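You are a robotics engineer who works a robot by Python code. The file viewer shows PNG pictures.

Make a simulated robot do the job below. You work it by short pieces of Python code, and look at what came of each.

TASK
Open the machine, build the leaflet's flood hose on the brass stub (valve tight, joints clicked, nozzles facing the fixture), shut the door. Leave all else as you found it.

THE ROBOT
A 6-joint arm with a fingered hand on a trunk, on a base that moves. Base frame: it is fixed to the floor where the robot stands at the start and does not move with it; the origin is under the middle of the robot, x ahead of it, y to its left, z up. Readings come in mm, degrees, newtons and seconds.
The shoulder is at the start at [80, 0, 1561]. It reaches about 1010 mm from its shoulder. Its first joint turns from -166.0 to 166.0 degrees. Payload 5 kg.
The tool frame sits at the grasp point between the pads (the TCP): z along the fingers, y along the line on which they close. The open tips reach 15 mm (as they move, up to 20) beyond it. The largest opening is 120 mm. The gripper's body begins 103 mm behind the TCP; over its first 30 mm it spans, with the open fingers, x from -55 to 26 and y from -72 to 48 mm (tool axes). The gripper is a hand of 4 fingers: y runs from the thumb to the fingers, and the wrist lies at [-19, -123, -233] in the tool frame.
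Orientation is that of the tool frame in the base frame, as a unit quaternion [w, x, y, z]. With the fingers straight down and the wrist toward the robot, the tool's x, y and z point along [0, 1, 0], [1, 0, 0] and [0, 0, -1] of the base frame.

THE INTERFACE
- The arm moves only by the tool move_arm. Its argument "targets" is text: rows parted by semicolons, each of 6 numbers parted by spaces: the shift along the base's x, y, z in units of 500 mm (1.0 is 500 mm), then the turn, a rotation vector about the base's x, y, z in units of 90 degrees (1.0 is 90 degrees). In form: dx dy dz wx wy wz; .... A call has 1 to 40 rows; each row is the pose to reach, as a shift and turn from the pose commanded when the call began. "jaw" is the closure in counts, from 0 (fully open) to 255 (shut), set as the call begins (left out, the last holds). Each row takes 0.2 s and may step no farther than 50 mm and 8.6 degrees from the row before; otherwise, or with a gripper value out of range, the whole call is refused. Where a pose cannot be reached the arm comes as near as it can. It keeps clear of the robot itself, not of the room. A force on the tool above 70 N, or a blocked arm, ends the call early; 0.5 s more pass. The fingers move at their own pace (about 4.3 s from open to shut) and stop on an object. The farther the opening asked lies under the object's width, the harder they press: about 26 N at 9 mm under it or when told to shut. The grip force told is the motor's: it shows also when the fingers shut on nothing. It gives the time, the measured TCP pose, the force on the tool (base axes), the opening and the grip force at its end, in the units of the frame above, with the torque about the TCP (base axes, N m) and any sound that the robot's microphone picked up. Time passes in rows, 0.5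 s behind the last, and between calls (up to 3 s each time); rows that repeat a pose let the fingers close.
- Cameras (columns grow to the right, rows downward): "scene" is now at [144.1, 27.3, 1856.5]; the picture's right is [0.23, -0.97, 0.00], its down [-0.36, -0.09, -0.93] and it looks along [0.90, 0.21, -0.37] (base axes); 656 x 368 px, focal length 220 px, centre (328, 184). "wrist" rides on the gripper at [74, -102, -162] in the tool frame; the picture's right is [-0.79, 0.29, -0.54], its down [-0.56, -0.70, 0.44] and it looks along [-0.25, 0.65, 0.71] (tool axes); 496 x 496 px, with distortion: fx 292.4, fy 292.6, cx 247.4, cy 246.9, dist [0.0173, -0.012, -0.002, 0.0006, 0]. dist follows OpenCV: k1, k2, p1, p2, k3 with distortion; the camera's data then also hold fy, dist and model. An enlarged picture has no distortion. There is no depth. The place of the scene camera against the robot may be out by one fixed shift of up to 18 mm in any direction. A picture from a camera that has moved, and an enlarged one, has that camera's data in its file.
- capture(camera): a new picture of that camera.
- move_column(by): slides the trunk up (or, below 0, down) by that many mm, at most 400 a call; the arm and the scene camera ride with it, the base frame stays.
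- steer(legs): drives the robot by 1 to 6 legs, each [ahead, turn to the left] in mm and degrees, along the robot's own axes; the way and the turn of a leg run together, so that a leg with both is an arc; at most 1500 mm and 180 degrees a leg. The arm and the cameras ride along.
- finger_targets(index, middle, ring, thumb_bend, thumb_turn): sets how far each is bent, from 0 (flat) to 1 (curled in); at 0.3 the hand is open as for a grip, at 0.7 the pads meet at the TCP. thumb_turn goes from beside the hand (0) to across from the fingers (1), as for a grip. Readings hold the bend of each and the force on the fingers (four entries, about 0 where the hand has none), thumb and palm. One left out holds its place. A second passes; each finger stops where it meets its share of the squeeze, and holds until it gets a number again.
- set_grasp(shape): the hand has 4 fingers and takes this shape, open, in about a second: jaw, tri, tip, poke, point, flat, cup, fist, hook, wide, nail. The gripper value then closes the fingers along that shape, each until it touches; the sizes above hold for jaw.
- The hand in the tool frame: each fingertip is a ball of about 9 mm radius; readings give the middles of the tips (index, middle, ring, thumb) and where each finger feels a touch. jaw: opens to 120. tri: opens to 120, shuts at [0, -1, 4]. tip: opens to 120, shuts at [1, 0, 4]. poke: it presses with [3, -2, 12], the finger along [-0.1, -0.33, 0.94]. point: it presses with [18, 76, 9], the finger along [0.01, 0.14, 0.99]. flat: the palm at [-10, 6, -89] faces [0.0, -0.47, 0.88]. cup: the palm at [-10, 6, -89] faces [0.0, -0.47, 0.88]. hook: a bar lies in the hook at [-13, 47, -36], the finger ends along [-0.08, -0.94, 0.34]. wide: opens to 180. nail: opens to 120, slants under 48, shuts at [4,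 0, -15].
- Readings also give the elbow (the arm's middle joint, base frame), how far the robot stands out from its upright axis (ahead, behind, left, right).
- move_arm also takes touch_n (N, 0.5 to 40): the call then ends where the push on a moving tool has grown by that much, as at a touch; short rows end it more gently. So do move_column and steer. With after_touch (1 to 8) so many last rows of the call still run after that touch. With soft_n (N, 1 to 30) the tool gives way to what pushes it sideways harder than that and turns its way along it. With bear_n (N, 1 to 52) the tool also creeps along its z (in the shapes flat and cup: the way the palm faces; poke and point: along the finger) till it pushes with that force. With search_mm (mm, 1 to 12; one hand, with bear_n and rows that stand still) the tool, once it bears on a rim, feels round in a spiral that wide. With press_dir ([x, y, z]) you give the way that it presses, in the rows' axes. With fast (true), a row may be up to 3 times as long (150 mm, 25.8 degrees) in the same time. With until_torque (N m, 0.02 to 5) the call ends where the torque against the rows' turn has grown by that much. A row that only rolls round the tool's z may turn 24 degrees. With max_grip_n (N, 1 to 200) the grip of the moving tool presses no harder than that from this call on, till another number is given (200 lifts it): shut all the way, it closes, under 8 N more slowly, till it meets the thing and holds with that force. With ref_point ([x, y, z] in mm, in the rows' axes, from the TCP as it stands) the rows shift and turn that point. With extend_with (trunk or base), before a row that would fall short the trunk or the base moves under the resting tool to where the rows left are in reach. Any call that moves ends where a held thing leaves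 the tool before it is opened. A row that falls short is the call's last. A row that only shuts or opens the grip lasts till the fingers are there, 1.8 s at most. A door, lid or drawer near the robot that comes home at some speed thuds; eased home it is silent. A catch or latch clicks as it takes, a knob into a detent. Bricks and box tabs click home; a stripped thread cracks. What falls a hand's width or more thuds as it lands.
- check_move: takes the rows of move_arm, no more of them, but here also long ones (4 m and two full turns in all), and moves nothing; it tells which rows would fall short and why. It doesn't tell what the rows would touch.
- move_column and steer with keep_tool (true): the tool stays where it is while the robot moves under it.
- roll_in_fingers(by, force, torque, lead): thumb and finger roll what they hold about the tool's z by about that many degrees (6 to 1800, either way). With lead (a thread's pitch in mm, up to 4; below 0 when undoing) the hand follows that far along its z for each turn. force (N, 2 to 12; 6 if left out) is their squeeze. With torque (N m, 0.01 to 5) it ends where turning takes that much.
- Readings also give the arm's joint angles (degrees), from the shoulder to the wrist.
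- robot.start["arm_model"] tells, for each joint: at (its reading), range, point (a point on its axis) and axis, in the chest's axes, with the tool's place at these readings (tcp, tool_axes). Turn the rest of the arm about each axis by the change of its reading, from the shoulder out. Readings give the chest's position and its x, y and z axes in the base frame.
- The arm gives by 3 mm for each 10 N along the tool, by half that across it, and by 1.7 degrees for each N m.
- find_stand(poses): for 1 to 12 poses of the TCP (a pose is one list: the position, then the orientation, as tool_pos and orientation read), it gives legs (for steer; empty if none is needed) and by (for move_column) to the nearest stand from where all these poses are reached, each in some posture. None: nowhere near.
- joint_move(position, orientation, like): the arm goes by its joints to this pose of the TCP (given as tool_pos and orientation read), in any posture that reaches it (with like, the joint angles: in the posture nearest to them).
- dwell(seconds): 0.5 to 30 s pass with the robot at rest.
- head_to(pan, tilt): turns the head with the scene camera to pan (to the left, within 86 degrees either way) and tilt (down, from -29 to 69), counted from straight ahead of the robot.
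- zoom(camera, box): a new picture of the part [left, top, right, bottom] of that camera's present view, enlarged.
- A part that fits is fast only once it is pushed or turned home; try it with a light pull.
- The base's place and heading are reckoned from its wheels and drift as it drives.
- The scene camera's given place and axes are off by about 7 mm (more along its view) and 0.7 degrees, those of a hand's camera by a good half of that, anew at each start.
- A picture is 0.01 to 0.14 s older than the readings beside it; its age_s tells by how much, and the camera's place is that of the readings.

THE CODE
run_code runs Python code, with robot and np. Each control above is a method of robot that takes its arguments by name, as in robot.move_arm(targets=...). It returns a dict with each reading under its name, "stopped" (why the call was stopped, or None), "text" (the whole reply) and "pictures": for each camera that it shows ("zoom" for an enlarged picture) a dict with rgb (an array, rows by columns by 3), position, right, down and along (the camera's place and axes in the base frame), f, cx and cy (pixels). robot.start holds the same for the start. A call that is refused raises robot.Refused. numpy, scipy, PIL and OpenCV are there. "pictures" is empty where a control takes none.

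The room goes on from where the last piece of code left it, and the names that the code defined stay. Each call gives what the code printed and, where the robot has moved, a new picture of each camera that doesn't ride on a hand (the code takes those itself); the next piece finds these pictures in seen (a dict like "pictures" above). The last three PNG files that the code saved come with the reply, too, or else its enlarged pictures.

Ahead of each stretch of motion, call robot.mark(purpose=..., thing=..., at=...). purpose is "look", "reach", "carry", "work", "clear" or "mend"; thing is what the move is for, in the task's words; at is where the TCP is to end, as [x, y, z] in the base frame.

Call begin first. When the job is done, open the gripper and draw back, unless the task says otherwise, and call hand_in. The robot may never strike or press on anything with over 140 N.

Request:
begin()

```text
The code runs in /workdir/runs/start0.
t: 0.0
tool_pos: [551.1, 457.1, 1337.3]
orientation: [-0.001, 0.708, 0.707, 0.001]
ft_force: [-0.2, -0.1, -0.4]
ft_torque: [-0.02, 0.01, 0.0]
grip_width: 119.8
gripper_force: 0.0
shape: jaw
bend: [0.3, 0.3, 0.3, 0.3, 0.97]
finger forces: [0.0, 0.1, 0.0, 0.0, 0.0, 0.0]
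fingertips: [[7.9, 67.7, 3.7], [-14.7, 69.5, 5.8], [-35.7, 69.5, -0.8], [-0.4, -69.3, 1.7]]
joint angles: [-51.5, 47.5, 0.0, 96.4, -31.3, -115.0, 30.7]
elbow: [281.0, 254.8, 1315.2]
trunk travel left (down, up): [-840.0, 0.0]
robot x, y, heading: [1.2, 1.7, 0.1]
stands out: [642.0, 296.0, 548.0, 338.0]
chest position: [1.0, 0.6, 1564.2]
chest axes: [[1.0, 0.0, -0.0001], [0.0, 1.0, -0.0002], [0.0001, 0.0002, 1.0]]
head pan, tilt: [13.3, 22.0]
at 0 s; pictures: scene
```

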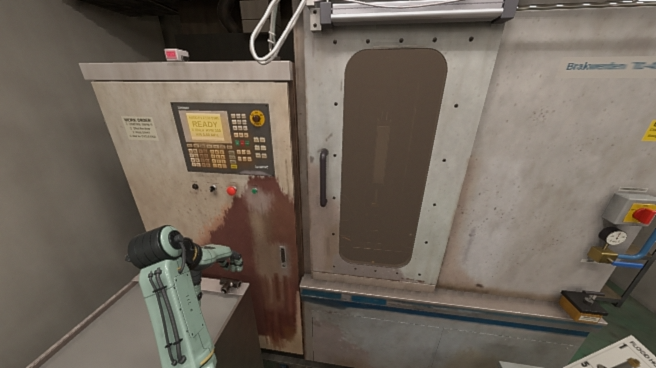

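```python
print(robot.start.keys())
print(robot.start['arm_model'])
for k,v in robot.start['pictures'].items():
    print(k,{a:(b if a!='rgb' else b.shape) for a,b in v.items()})
r=robot.zoom(camera='scene',box=[100,80,300,220])
r=robot.zoom(camera='scene',box=[496,248,656,368])
r=robot.zoom(camera='scene',box=[280,0,540,330])
```

```text
dict_keys(['stopped', 'text', 't', 'tool_pos', 'orientation', 'ft_force', 'ft_torque', 'grip_width', 'gripper_force', 'shape', 'bend', 'finger forces', 'fingertips', 'joint angles', 'elbow', 'trunk travel left (down, up)', 'robot x, y, heading', 'stands out', 'chest position', 'chest axes', 'head pan, tilt', 'pictures', 'arm_model'])
{'at': [-51.54, 47.48, 0.0, 96.4, -31.34, -115.0, 30.72], 'range': [[-164.0, 164.0], [-66.0, 124.0], [0.0, 0.0], [2.0, 147.0], [-164.0, 164.0], [-115.0, 115.0], [-172.0, 172.0]], 'point': [[79.8, -0.3, 102.1], [79.9, -0.3, -2.9], [135.9, 70.2, -85.5], [282.8, 255.2, -249.5], [342.1, 329.9, -184.4], [426.8, 436.6, 2.3], [469.0, 436.7, -53.6]], 'axis': [[0.0001, 0.0002, -1.0], [0.7831, -0.6219, 0.0], [0.0, 0.0, 0.0], [0.7831, -0.6219, 0.0], [0.3666, 0.4615, 0.8079], [0.4075, -0.8602, 0.3065], [0.6031, 0.0015, -0.7976]], 'slides': [False, False, False, False, False, False, False], 'tcp': [550.1, 456.4, -230.5], 'tool_axes': [[0.0, 1.0, 0.0019], [1.0, 0.0, 0.0017], [0.0017, 0.0019, -1.0]]}
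scene {'position': array([ 144.1,   27.3, 1856.5]), 'right': array([ 2.300e-01, -9.732e-01,  1.000e-04]), 'down': array([-0.3645, -0.0863, -0.9272]), 'along': array([ 0.9024,  0.2132, -0.3745]), 'f': 220.0, 'cx': 328.0, 'cy': 184.0, 'age_s': 0.051, 'rgb': (368, 656, 3)}
wrist {'position': array([ 447.4,  529. , 1498.7]), 'right': array([ 0.2872, -0.7907,  0.5407]), 'down': array([-0.7   , -0.5585, -0.4451]), 'along': array([ 0.6539, -0.2507, -0.7139]), 'f': 292.4, 'cx': 247.4, 'cy': 246.9, 'fy': 292.6, 'dist': array([ 0.0173, -0.012 , -0.002 ,  0.0006,  0.    ]), 'model': 'radial', 'age_s': 0.026, 'rgb': (496, 496, 3)}
at 0 s; pictures: 002_zoom.png, 003_zoom.png, 004_zoom.png
```

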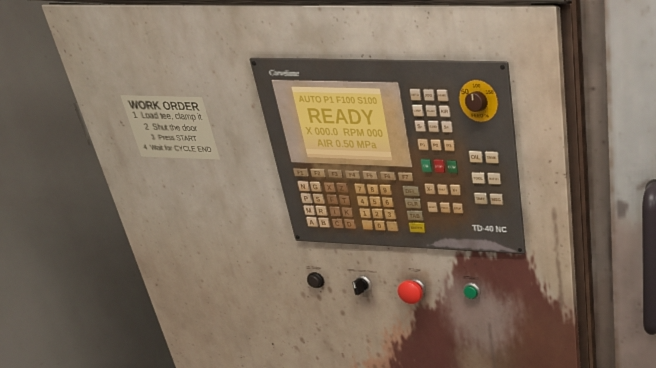

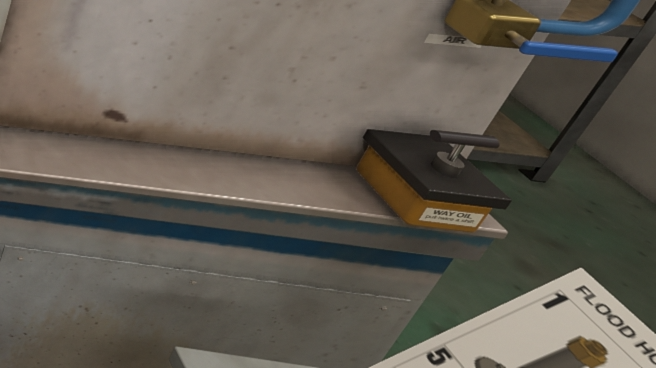

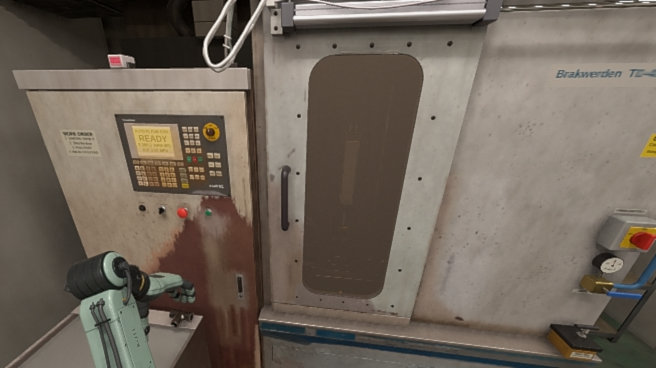

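```python
from PIL import Image
S0=robot.start['pictures']['scene']
r=robot.zoom(camera='scene',box=[185,170,265,210])
Image.fromarray(r['pictures']['zoom']['rgb']).save('a.png')
r=robot.zoom(camera='scene',box=[290,130,370,220]); Z_handle0=r['pictures']['zoom']
Image.fromarray(r['pictures']['zoom']['rgb']).save('b.png')
robot.mark(purpose='look',thing='leaflet and hose parts',at=robot.start['tool_pos'])
r=robot.head_to(pan=-55,tilt=45)
print(r['text'])
```

```text
t: 1.8
tool_pos: [551.1, 457.3, 1337.2]
orientation: [-0.001, 0.708, 0.707, 0.001]
ft_force: [-0.1, 0.2, -0.2]
ft_torque: [-0.01, 0.01, 0.0]
grip_width: 119.8
gripper_force: 0.0
shape: jaw
bend: [0.3, 0.3, 0.3, 0.3, 0.97]
finger forces: [0.1, 0.1, 0.0, 0.0, 0.1, 0.1]
fingertips: [[7.9, 67.7, 3.7], [-14.7, 69.5, 5.8], [-35.7, 69.5, -0.8], [-0.4, -69.3, 1.7]]
joint angles: [-51.5, 47.5, 0.0, 96.3, -31.3, -115.0, 30.7]
elbow: [281.3, 256.8, 1315.6]
trunk travel left (down, up): [-840.0, 0.0]
robot x, y, heading: [1.2, 1.7, 0.1]
stands out: [642.0, 296.0, 548.0, 338.0]
chest position: [1.0, 0.6, 1564.2]
chest axes: [[1.0, 0.0, -0.0001], [0.0, 1.0, -0.0002], [0.0001, 0.0002, 1.0]]
head pan, tilt: [-54.9, 45.0]
at 2 s; pictures: scene, a.png, b.png
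```

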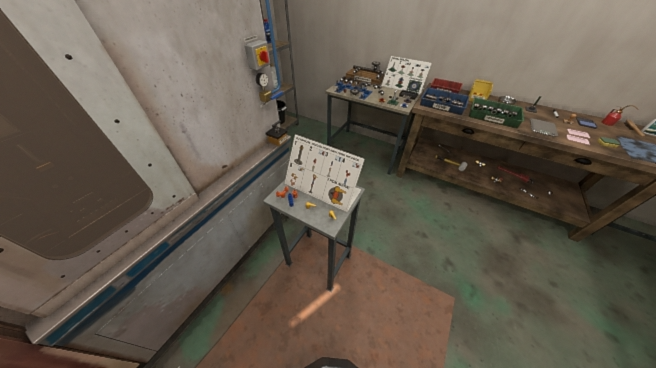

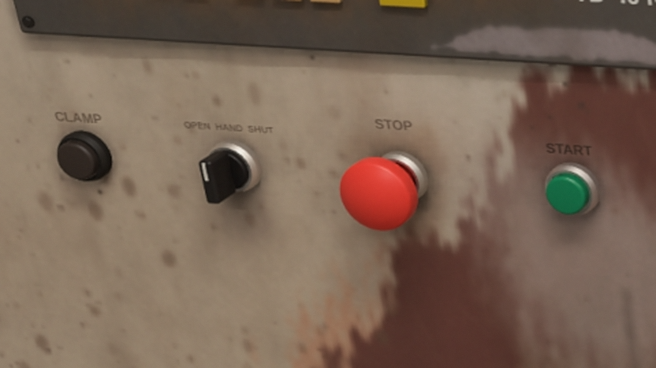

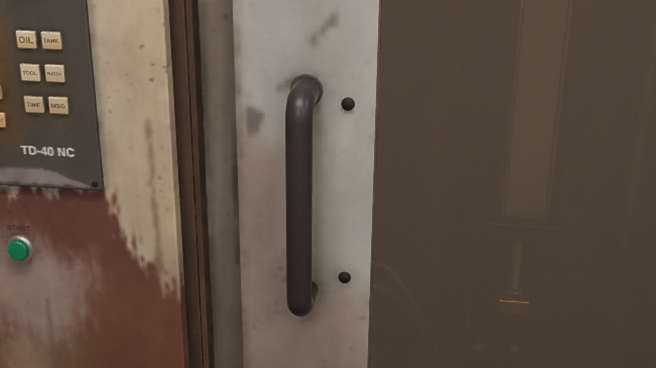

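```python
S1=seen['scene']
def save(p,n,s=1):
    im=Image.fromarray(p['rgb'] if isinstance(p,dict) else p)
    if s!=1: im=im.resize((int(im.width*s),int(im.height*s)),Image.LANCZOS)
    im.save(n)
def zoom(box,n=None,cam='scene',s=1):
    p=robot.zoom(camera=cam,box=[float(b) for b in box])['pictures']['zoom']
    if n: save(p,n,s)
    return p
Z1=zoom([272,130,382,192],'a.png',s=2)
Z2=zoom([272,160,382,222],'b.png',s=2)
Z3=zoom([260,178,370,240],'c.png',s=2)
print({a:(b if a!='rgb' else b.shape) for a,b in Z3.items()})
```

```text
{'position': array([  87.4,  -81.3, 1812.3]), 'right': array([-8.184e-01, -5.747e-01,  2.000e-04]), 'down': array([-0.4067,  0.5789, -0.7068]), 'along': array([ 0.4061, -0.5785, -0.7074]), 'f': 1305.5, 'cx': 405.2, 'cy': 35.6, 'age_s': 0.033, 'rgb': (368, 656, 3)}
at 2 s; pictures: a.png, b.png, c.png
```

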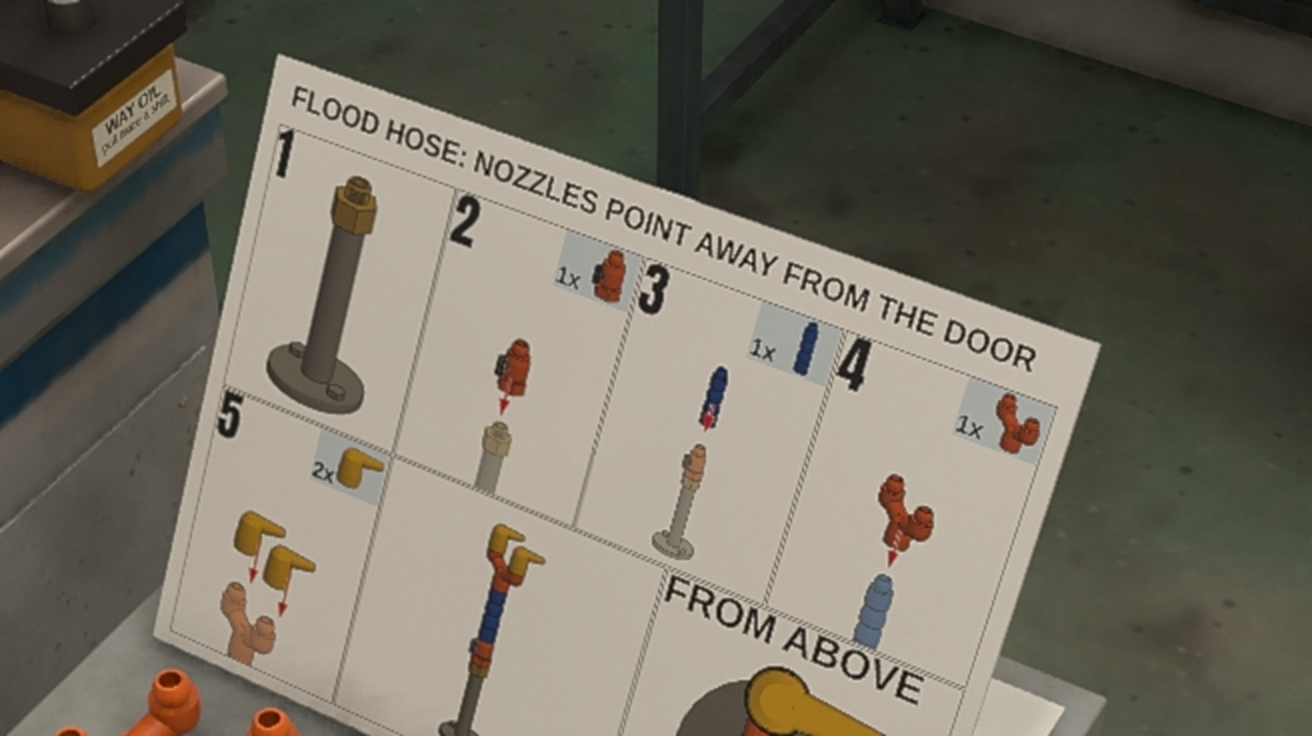

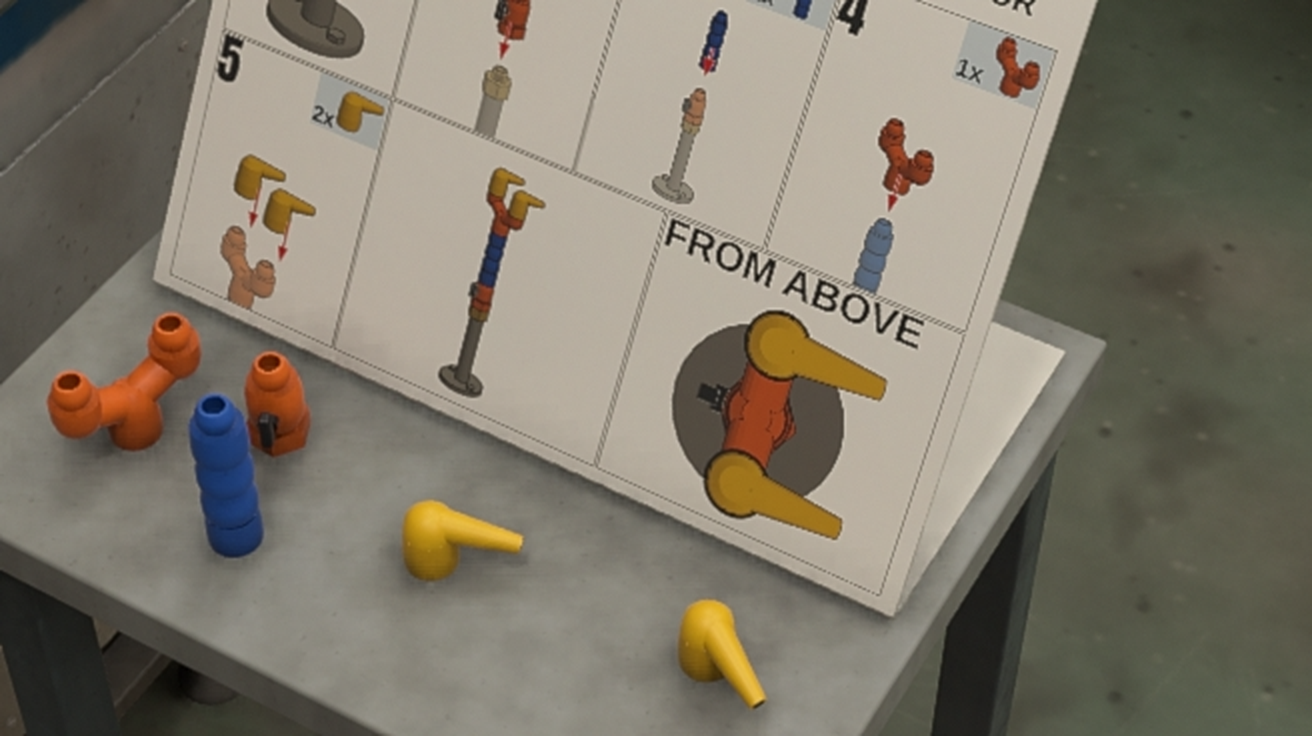

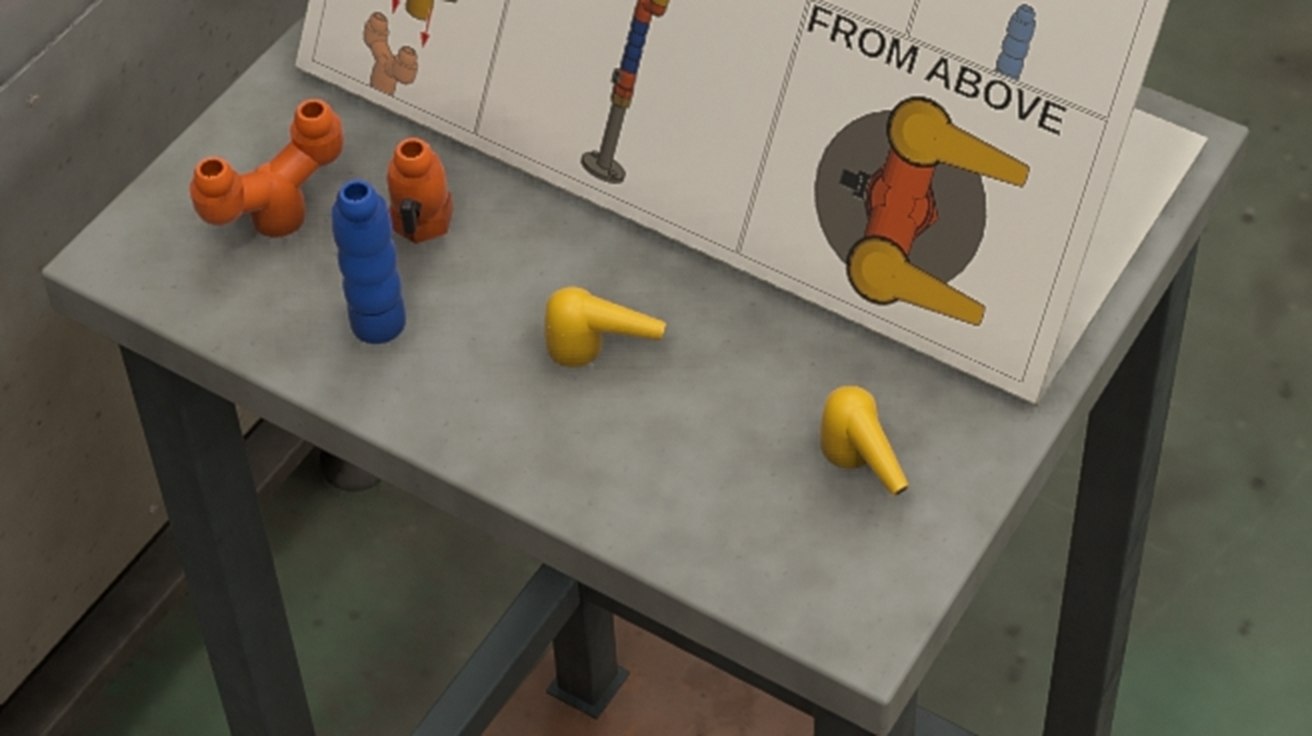

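```python
Za=zoom([286,138,346,172],'a.png',s=2)
Zb=zoom([268,180,328,214],'b.png',s=2)
Zc=zoom([300,168,370,208],'c.png',s=2)
def ray(p,u,v):
    d=p['along']+p['right']*(u-p['cx'])/p['f']+p['down']*(v-p['cy'])/p.get('fy',p['f'])
    return np.array(p['position'],float),d/np.linalg.norm(d)
def onz(p,u,v,z):
    o,d=ray(p,u,v); return o+d*(z-o[2])/d[2]
def onx(p,u,v,x):
    o,d=ray(p,u,v); return o+d*(x-o[0])/d[0]
def tri(rays):
    A=np.zeros((3,3));b=np.zeros(3)
    for o,d in rays:
        M=np.eye(3)-np.outer(d,d);A+=M;b+=M@o
    x=np.linalg.solve(A,b)
    return x,[round(float(np.linalg.norm(np.cross(x-o,d))),1) for o,d in rays]
np.set_printoptions(precision=1,suppress=True)
for uv in [(289,265),(329,289),(348,257),(309,236)]:
    print('leg',onz(S1,*uv,0))
for z in (700,750,800,850):
    print(z,[onz(Z3,u/2,v/2,z) for u,v in [(44,272),(884,706),(1247,128)]])
print('machine floor',onz(S1,150,366,0),onz(S1,270,225,0))
```

```text
leg [ 839.2 -574.8    0. ]
leg [ 448.7 -610.1    0. ]
leg [ 466.  -925.3    0. ]
leg [ 876.3 -893.8    0. ]
700 [array([ 985.4, -614.6,  700. ]), array([ 446.9, -655.6,  700. ]), array([  488.2, -1100.1,   700. ])]
750 [array([ 945. , -590.7,  750. ]), array([ 430.7, -629.8,  750. ]), array([  470.1, -1054.3,   750. ])]
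800 [array([ 904.7, -566.7,  800. ]), array([ 414.6, -604. ,  800. ]), array([  452.1, -1008.5,   800. ])]
850 [array([ 864.3, -542.7,  850. ]), array([ 398.4, -578.1,  850. ]), array([ 434.1, -962.7,  850. ])]
machine floor [1113.7  431.1    0. ] [1266.7 -770.4    0. ]
at 2 s; pictures: a.png, b.png, c.png
```

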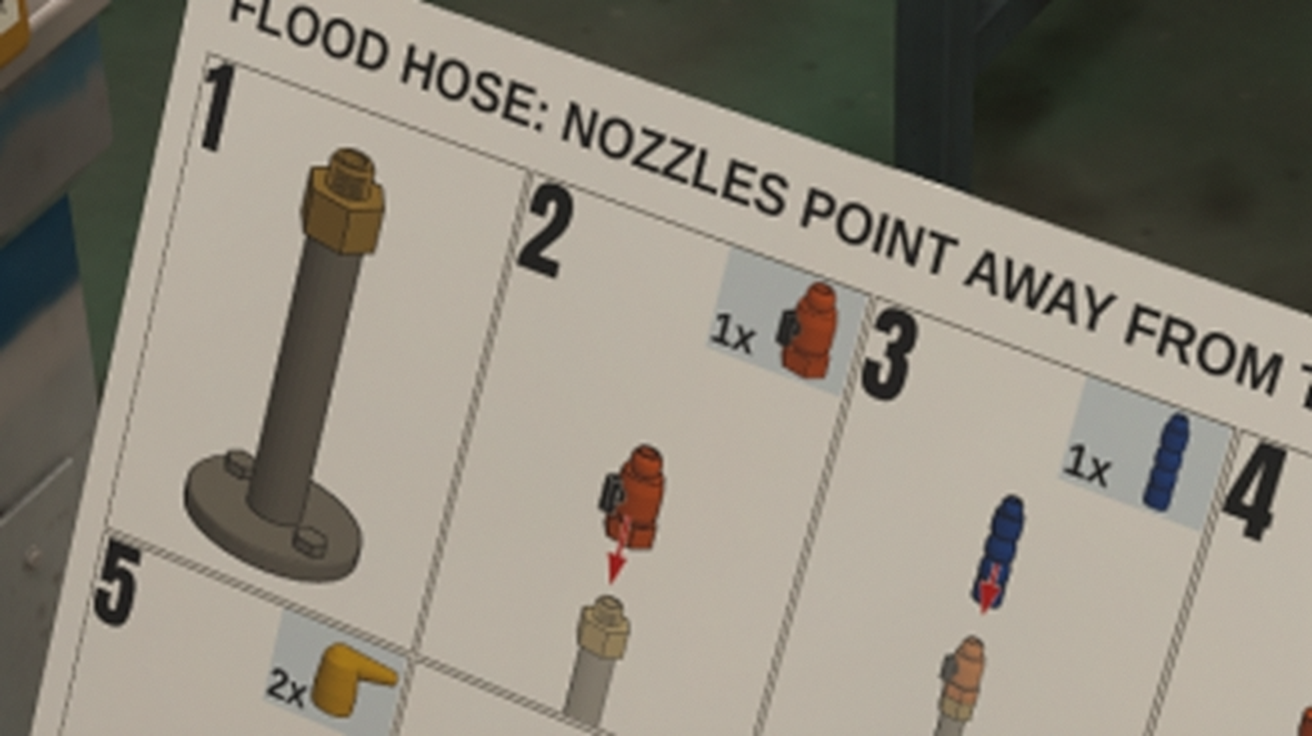

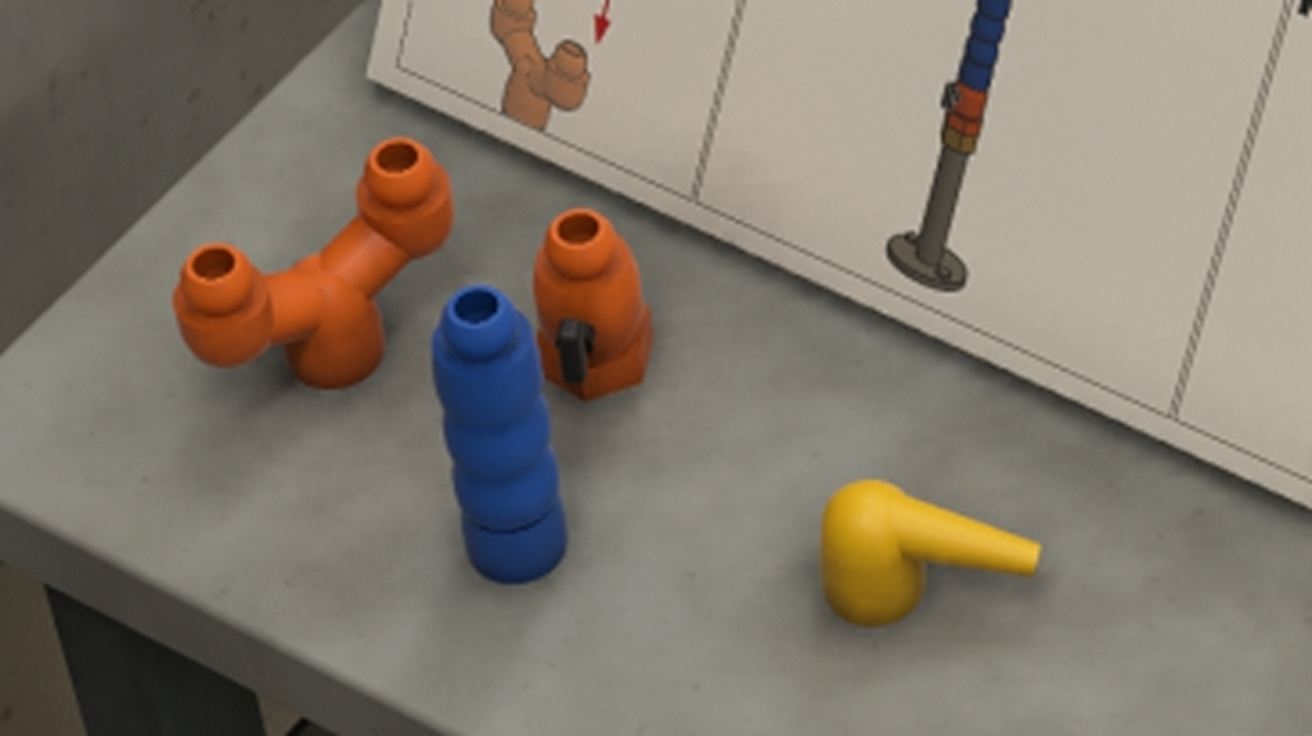

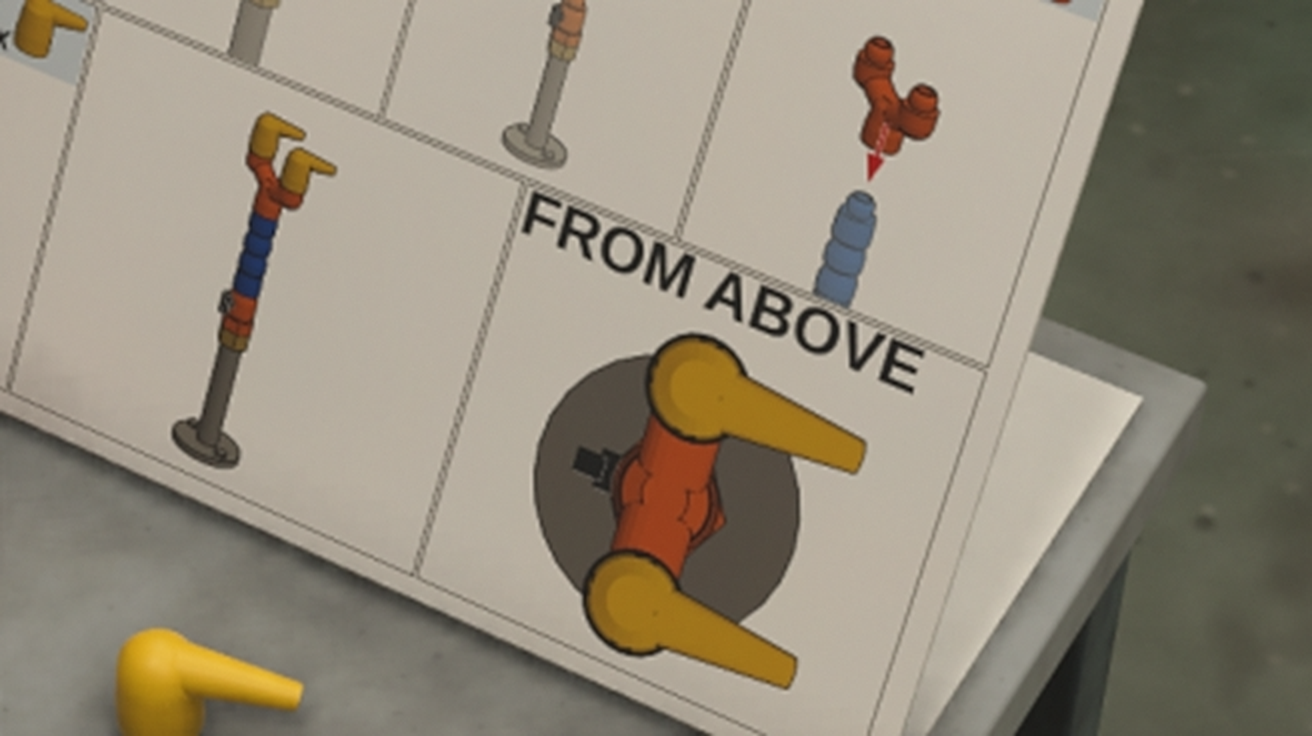

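```python
W0=robot.capture(camera='wrist')['pictures']['wrist']
save(W0,'a.png',2)
save(S0,'b.png',2)
save(S1,'c.png',2)
```

```text
at 2 s; pictures: a.png, b.png, c.png
```

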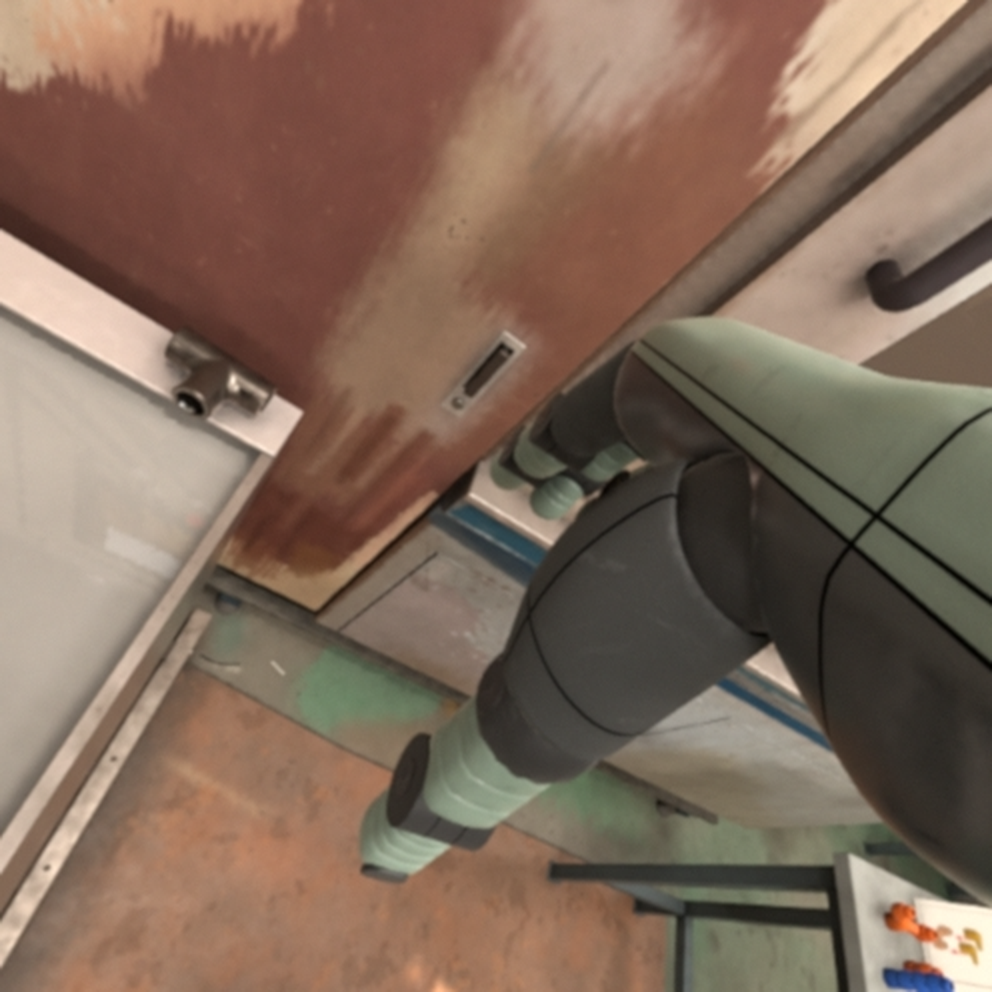

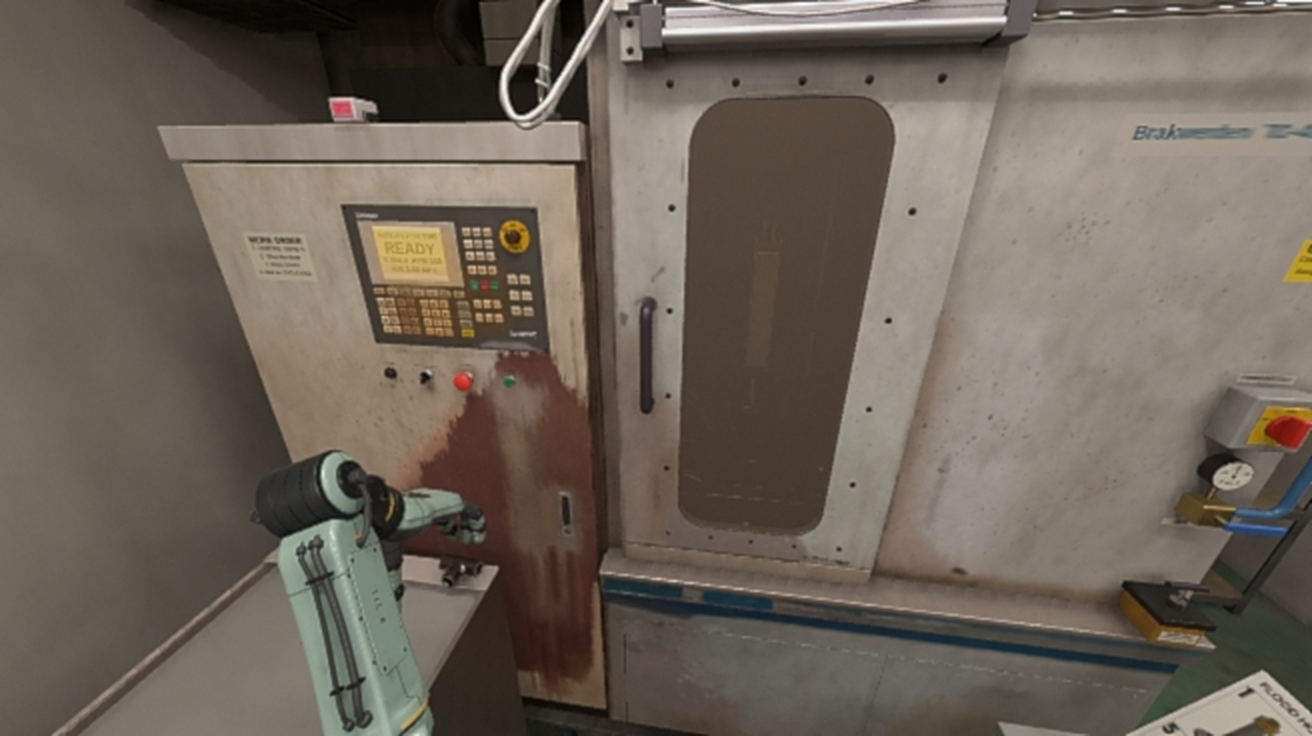

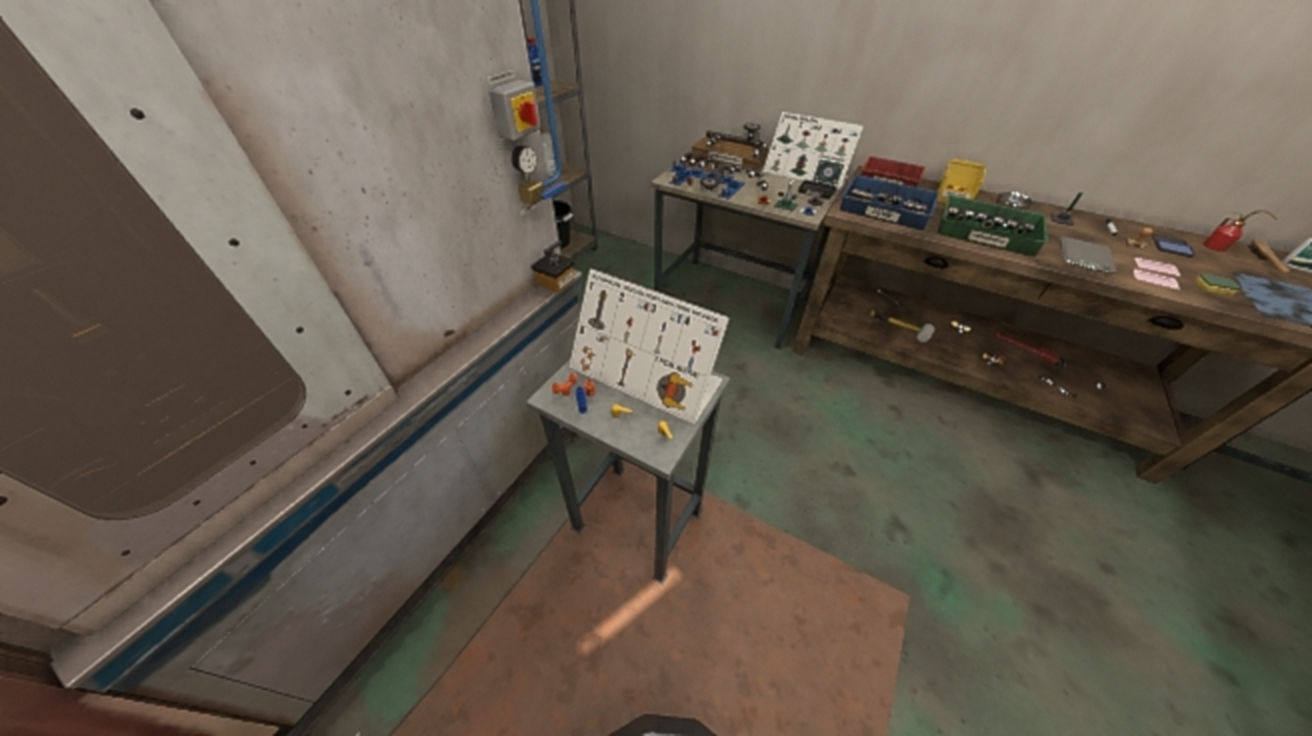

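```python
Zw1=zoom([410,85,496,171],'a.png',cam='wrist',s=2)
Zw2=zoom([410,410,496,496],'b.png',cam='wrist',s=2)
save(Z_handle0,'c.png',2)
print({a:(b if a!='rgb' else b.shape) for a,b in Zw1.items()})
import cv2
def ray(p,u,v):
    if p.get('dist') is not None:
        K=np.array([[p['f'],0,p['cx']],[0,p.get('fy',p['f']),p['cy']],[0,0,1]])
        x,y=cv2.undistortPoints(np.array([[[u,v]]],float),K,np.array(p['dist'],float))[0,0]
    else:
        x,y=(u-p['cx'])/p['f'],(v-p['cy'])/p.get('fy',p['f'])
    d=p['along']+p['right']*x+p['down']*y
    return np.array(p['position'],float),d/np.linalg.norm(d)
def r2(p,u,v,s=2): return ray(p,(u+.5)/s-.5,(v+.5)/s-.5)
# door bolts
for a,b in [((888,320),(137,114)),((868,409),(234,242)),((852,485),(299,329)),((838,549),(347,393)),((794,545),(305,426)),((751,541),(253,462)),((710,537),(196,502)),((670,533),(125,552)),((666,468),(3,500))]:
    print(tri([r2(S0,*a),r2(S1,*b)]))
print('cab latch',tri([r2(S0,567,531),r2(W0,458,403)]))
print('bin corner',tri([r2(S0,499,567),r2(W0,304,412)]))
```

```text
{'position': array([ 447.5,  529.3, 1498.6]), 'right': array([ 0.3, -0.8,  0.5]), 'down': array([-0.7, -0.6, -0.4]), 'along': array([ 0.7, -0.3, -0.7]), 'f': 1697.8, 'cx': -935.0, 'cy': 929.7, 'age_s': 0.041, 'rgb': (496, 496, 3)}
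(array([1038.9, -218.2, 1631.5]), [4.5, 4.5])
(array([1061.8, -221.8, 1431.3]), [6.2, 6.2])
(array([1054.3, -219.5, 1242.7]), [8.0, 8.0])
(array([1079.3, -223.6, 1032. ]), [8.0, 8.0])
(array([1102.9, -121.6,  999. ]), [6.4, 6.4])
(array([1075.5,  -10.9, 1013.7]), [6.6, 6.6])
(array([1066.7,   94.6, 1012.7]), [7.1, 7.1])
(array([1024.6,  195.8, 1040.5]), [4.9, 4.9])
(array([1077.2,  218.6, 1201. ]), [5.5, 5.5])
cab latch (array([ 951.8,  453.6, 1045.9]), [5.3, 5.3])
bin corner (array([ 833.7,  579.1, 1017.6]), [3.1, 3.1])
at 2 s; pictures: a.png, b.png, c.png
```

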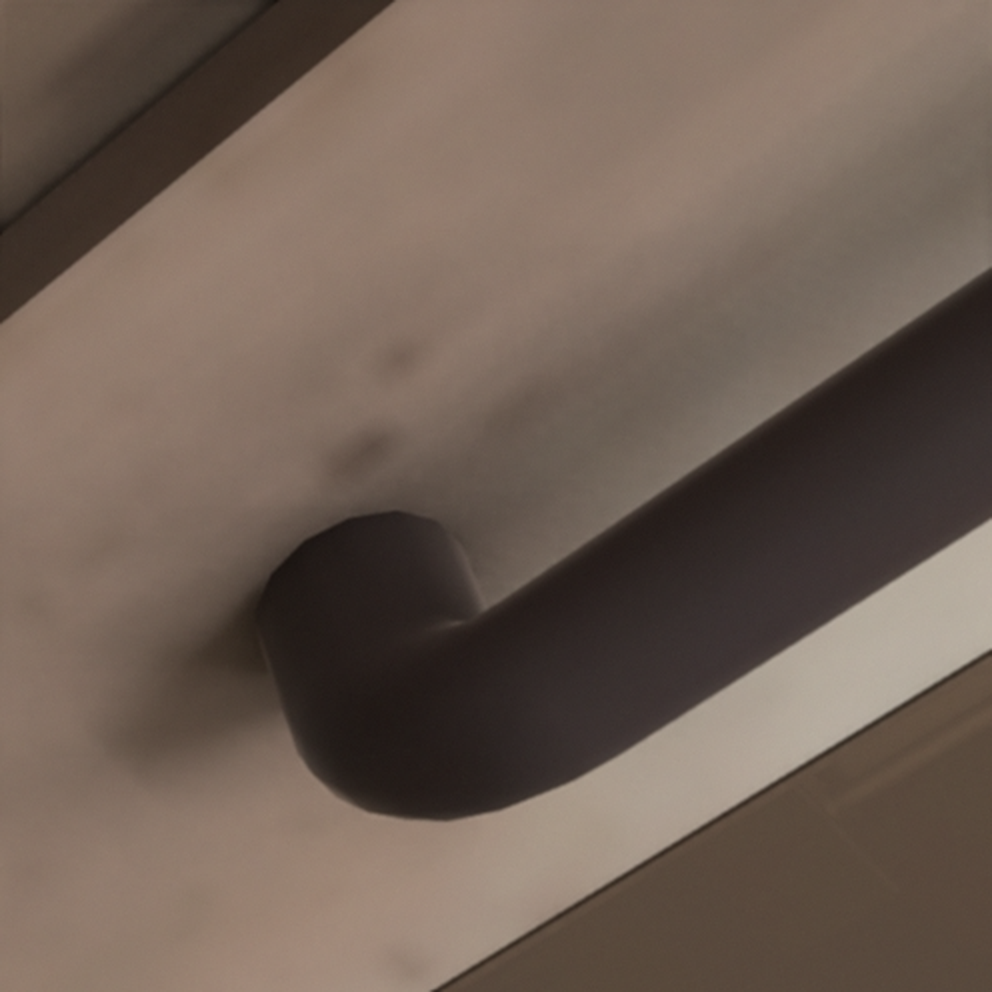

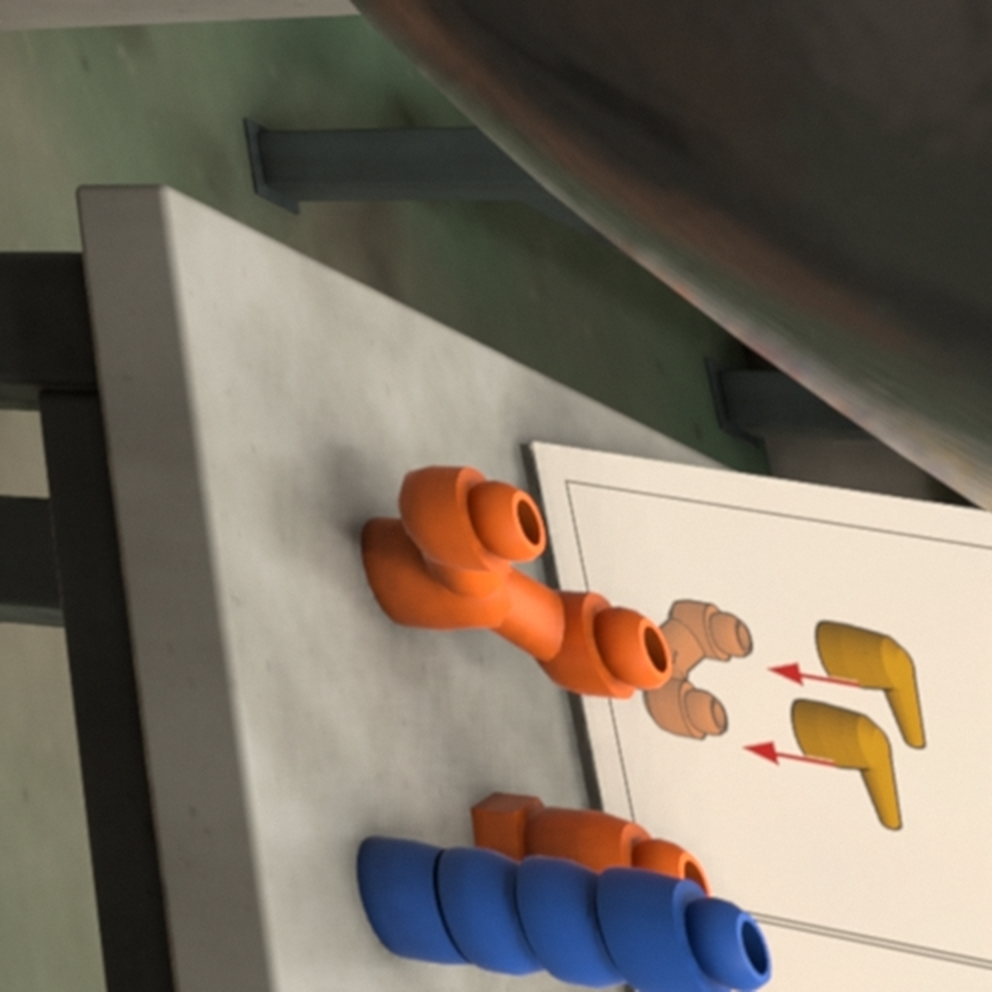

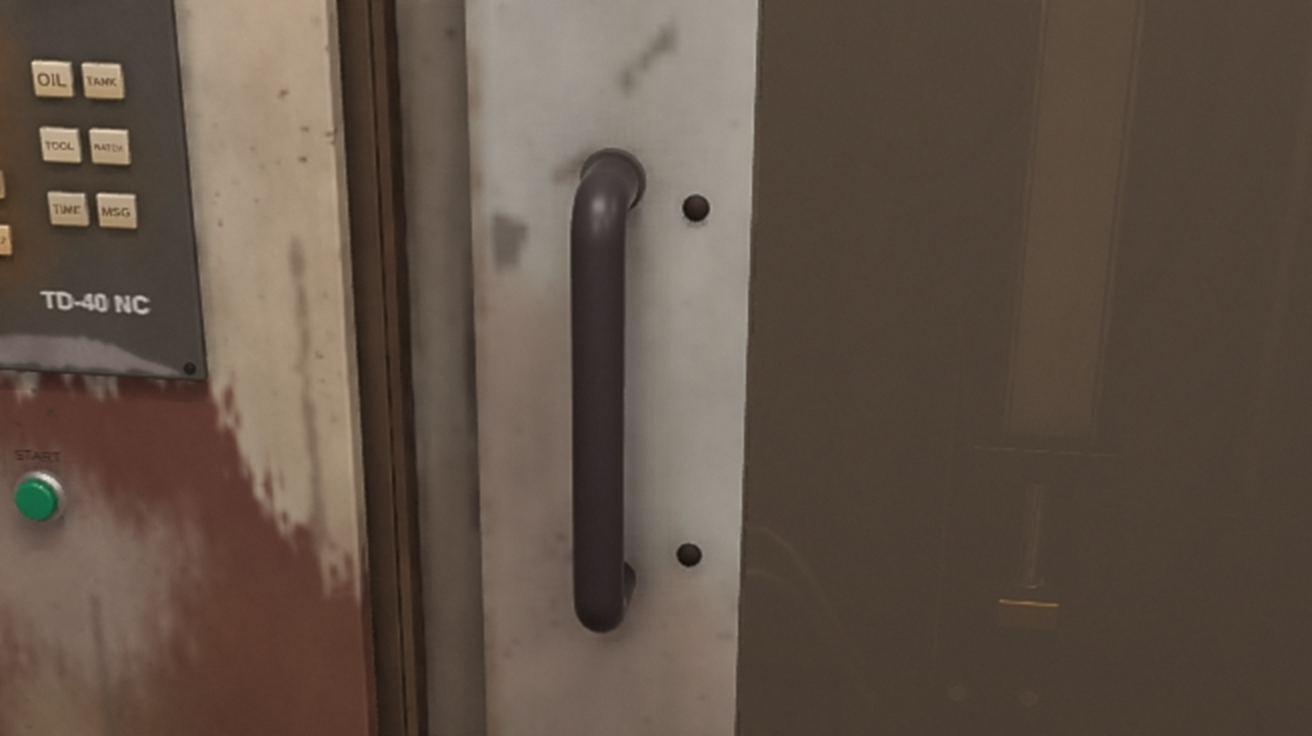

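```python
import time
print('foot',tri([r2(Zw1,365,600),r2(Z_handle0,608,582)]))
print('bar low',tri([r2(Zw1,430,720),r2(Z_handle0,599,605)]))
print('table corner',tri([r2(Zw2,165,187),r2(Z3,44,272)]))
print('leaflet corner',tri([r2(Zw2,532,442),r2(Zb,367,77)]))
print('Y near',tri([r2(Zw2,529,522),r2(Zb,213,263)]))
print('Y far',tri([r2(Zw2,656,653),r2(Zb,397,156)]))
print('hose top',tri([r2(Zw2,754,950),r2(Zb,476,305)]))
def mosaic(cam='scene',n=3):
    W,H=(656,368) if cam=='scene' else (496,496)
    out=[]
    for j in range(n):
        for i in range(n):
            out.append(zoom([round(i*W/n),round(j*H/n),round((i+1)*W/n),round((j+1)*H/n)],cam=cam))
    return out
t=time.time()
VIEWS=[]
def addview(cam,stand,n=3,name=''):
    VIEWS.append(dict(cam=cam,stand=stand,tiles=mosaic(cam,n),name=name)); return len(VIEWS)-1
addview('scene',0,3,'table0'); addview('wrist',0,2,'w0')
print(time.time()-t)
```

```text
foot (array([1006.4,  247.2, 1406.9]), [6.7, 6.7])
bar low (array([ 972.3,  243.5, 1409.3]), [7.4, 7.4])
table corner (array([ 853.1, -539.4,  846.4]), [11.5, 11.5])
leaflet corner (array([ 843.5, -707.8,  853.1]), [12.7, 12.7])
Y near (array([ 789.8, -601.9,  904. ]), [11.4, 11.4])
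Y far (array([ 776.4, -657.1,  904.2]), [12.1, 12.1])
hose top (array([ 699.5, -608.4,  939.5]), [11.0, 11.0])
3.3379578590393066
at 2 s; pictures: 028_zoom.png, 029_zoom.png, 030_zoom.png
```

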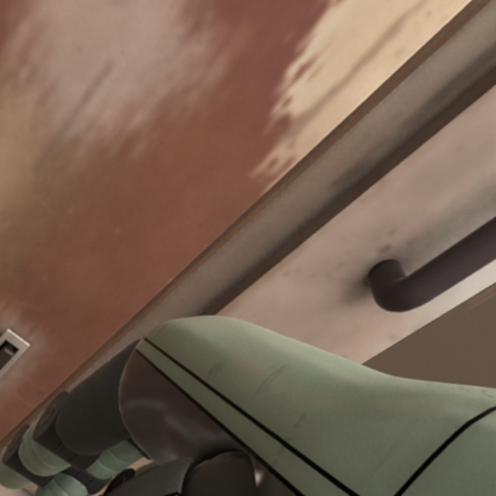

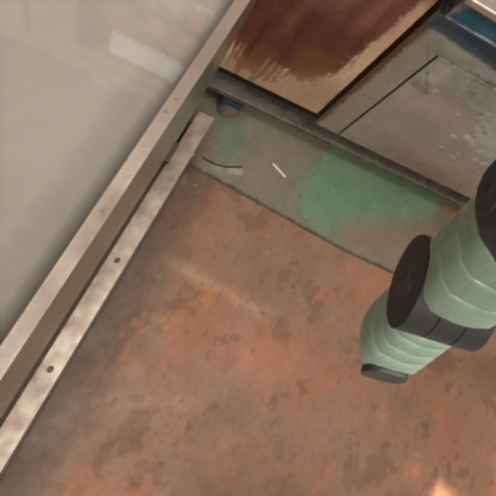

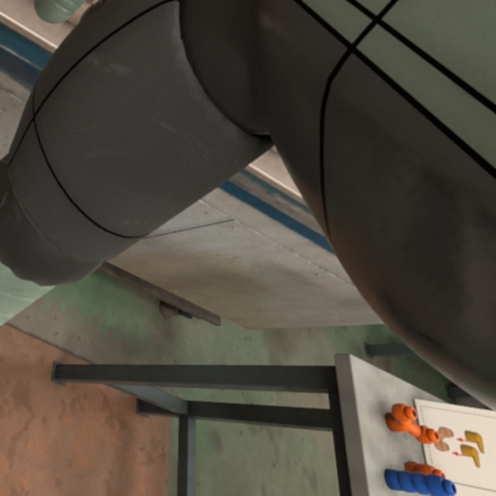

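```python
from scipy.spatial.transform import Rotation as Rot, Slerp
from scipy.optimize import least_squares
robot.mark(purpose='look',thing='machine door handle',at=robot.start['tool_pos'])
R=robot.head_to(pan=0,tilt=30)
print(R['head pan, tilt'])
addview('scene',0,3,'door0')
S2=robot.capture(camera='scene')
print(S2['text'])
S2=S2['pictures']['scene']
save(S2,'a.png',2)
Zh2=zoom([235,95,345,185],'b.png',s=2)
Zin=zoom([280,100,440,240]); 
im=Zin['rgb'].astype(float); m=np.median(im[:,200:300].reshape(-1,3),0); save(np.clip((im-m)*6+110,0,255).astype(np.uint8),'c.png',2)
```

```text
[-0.1, 30.1]
taken
at 3 s; pictures: scene, a.png, b.png, c.png
```

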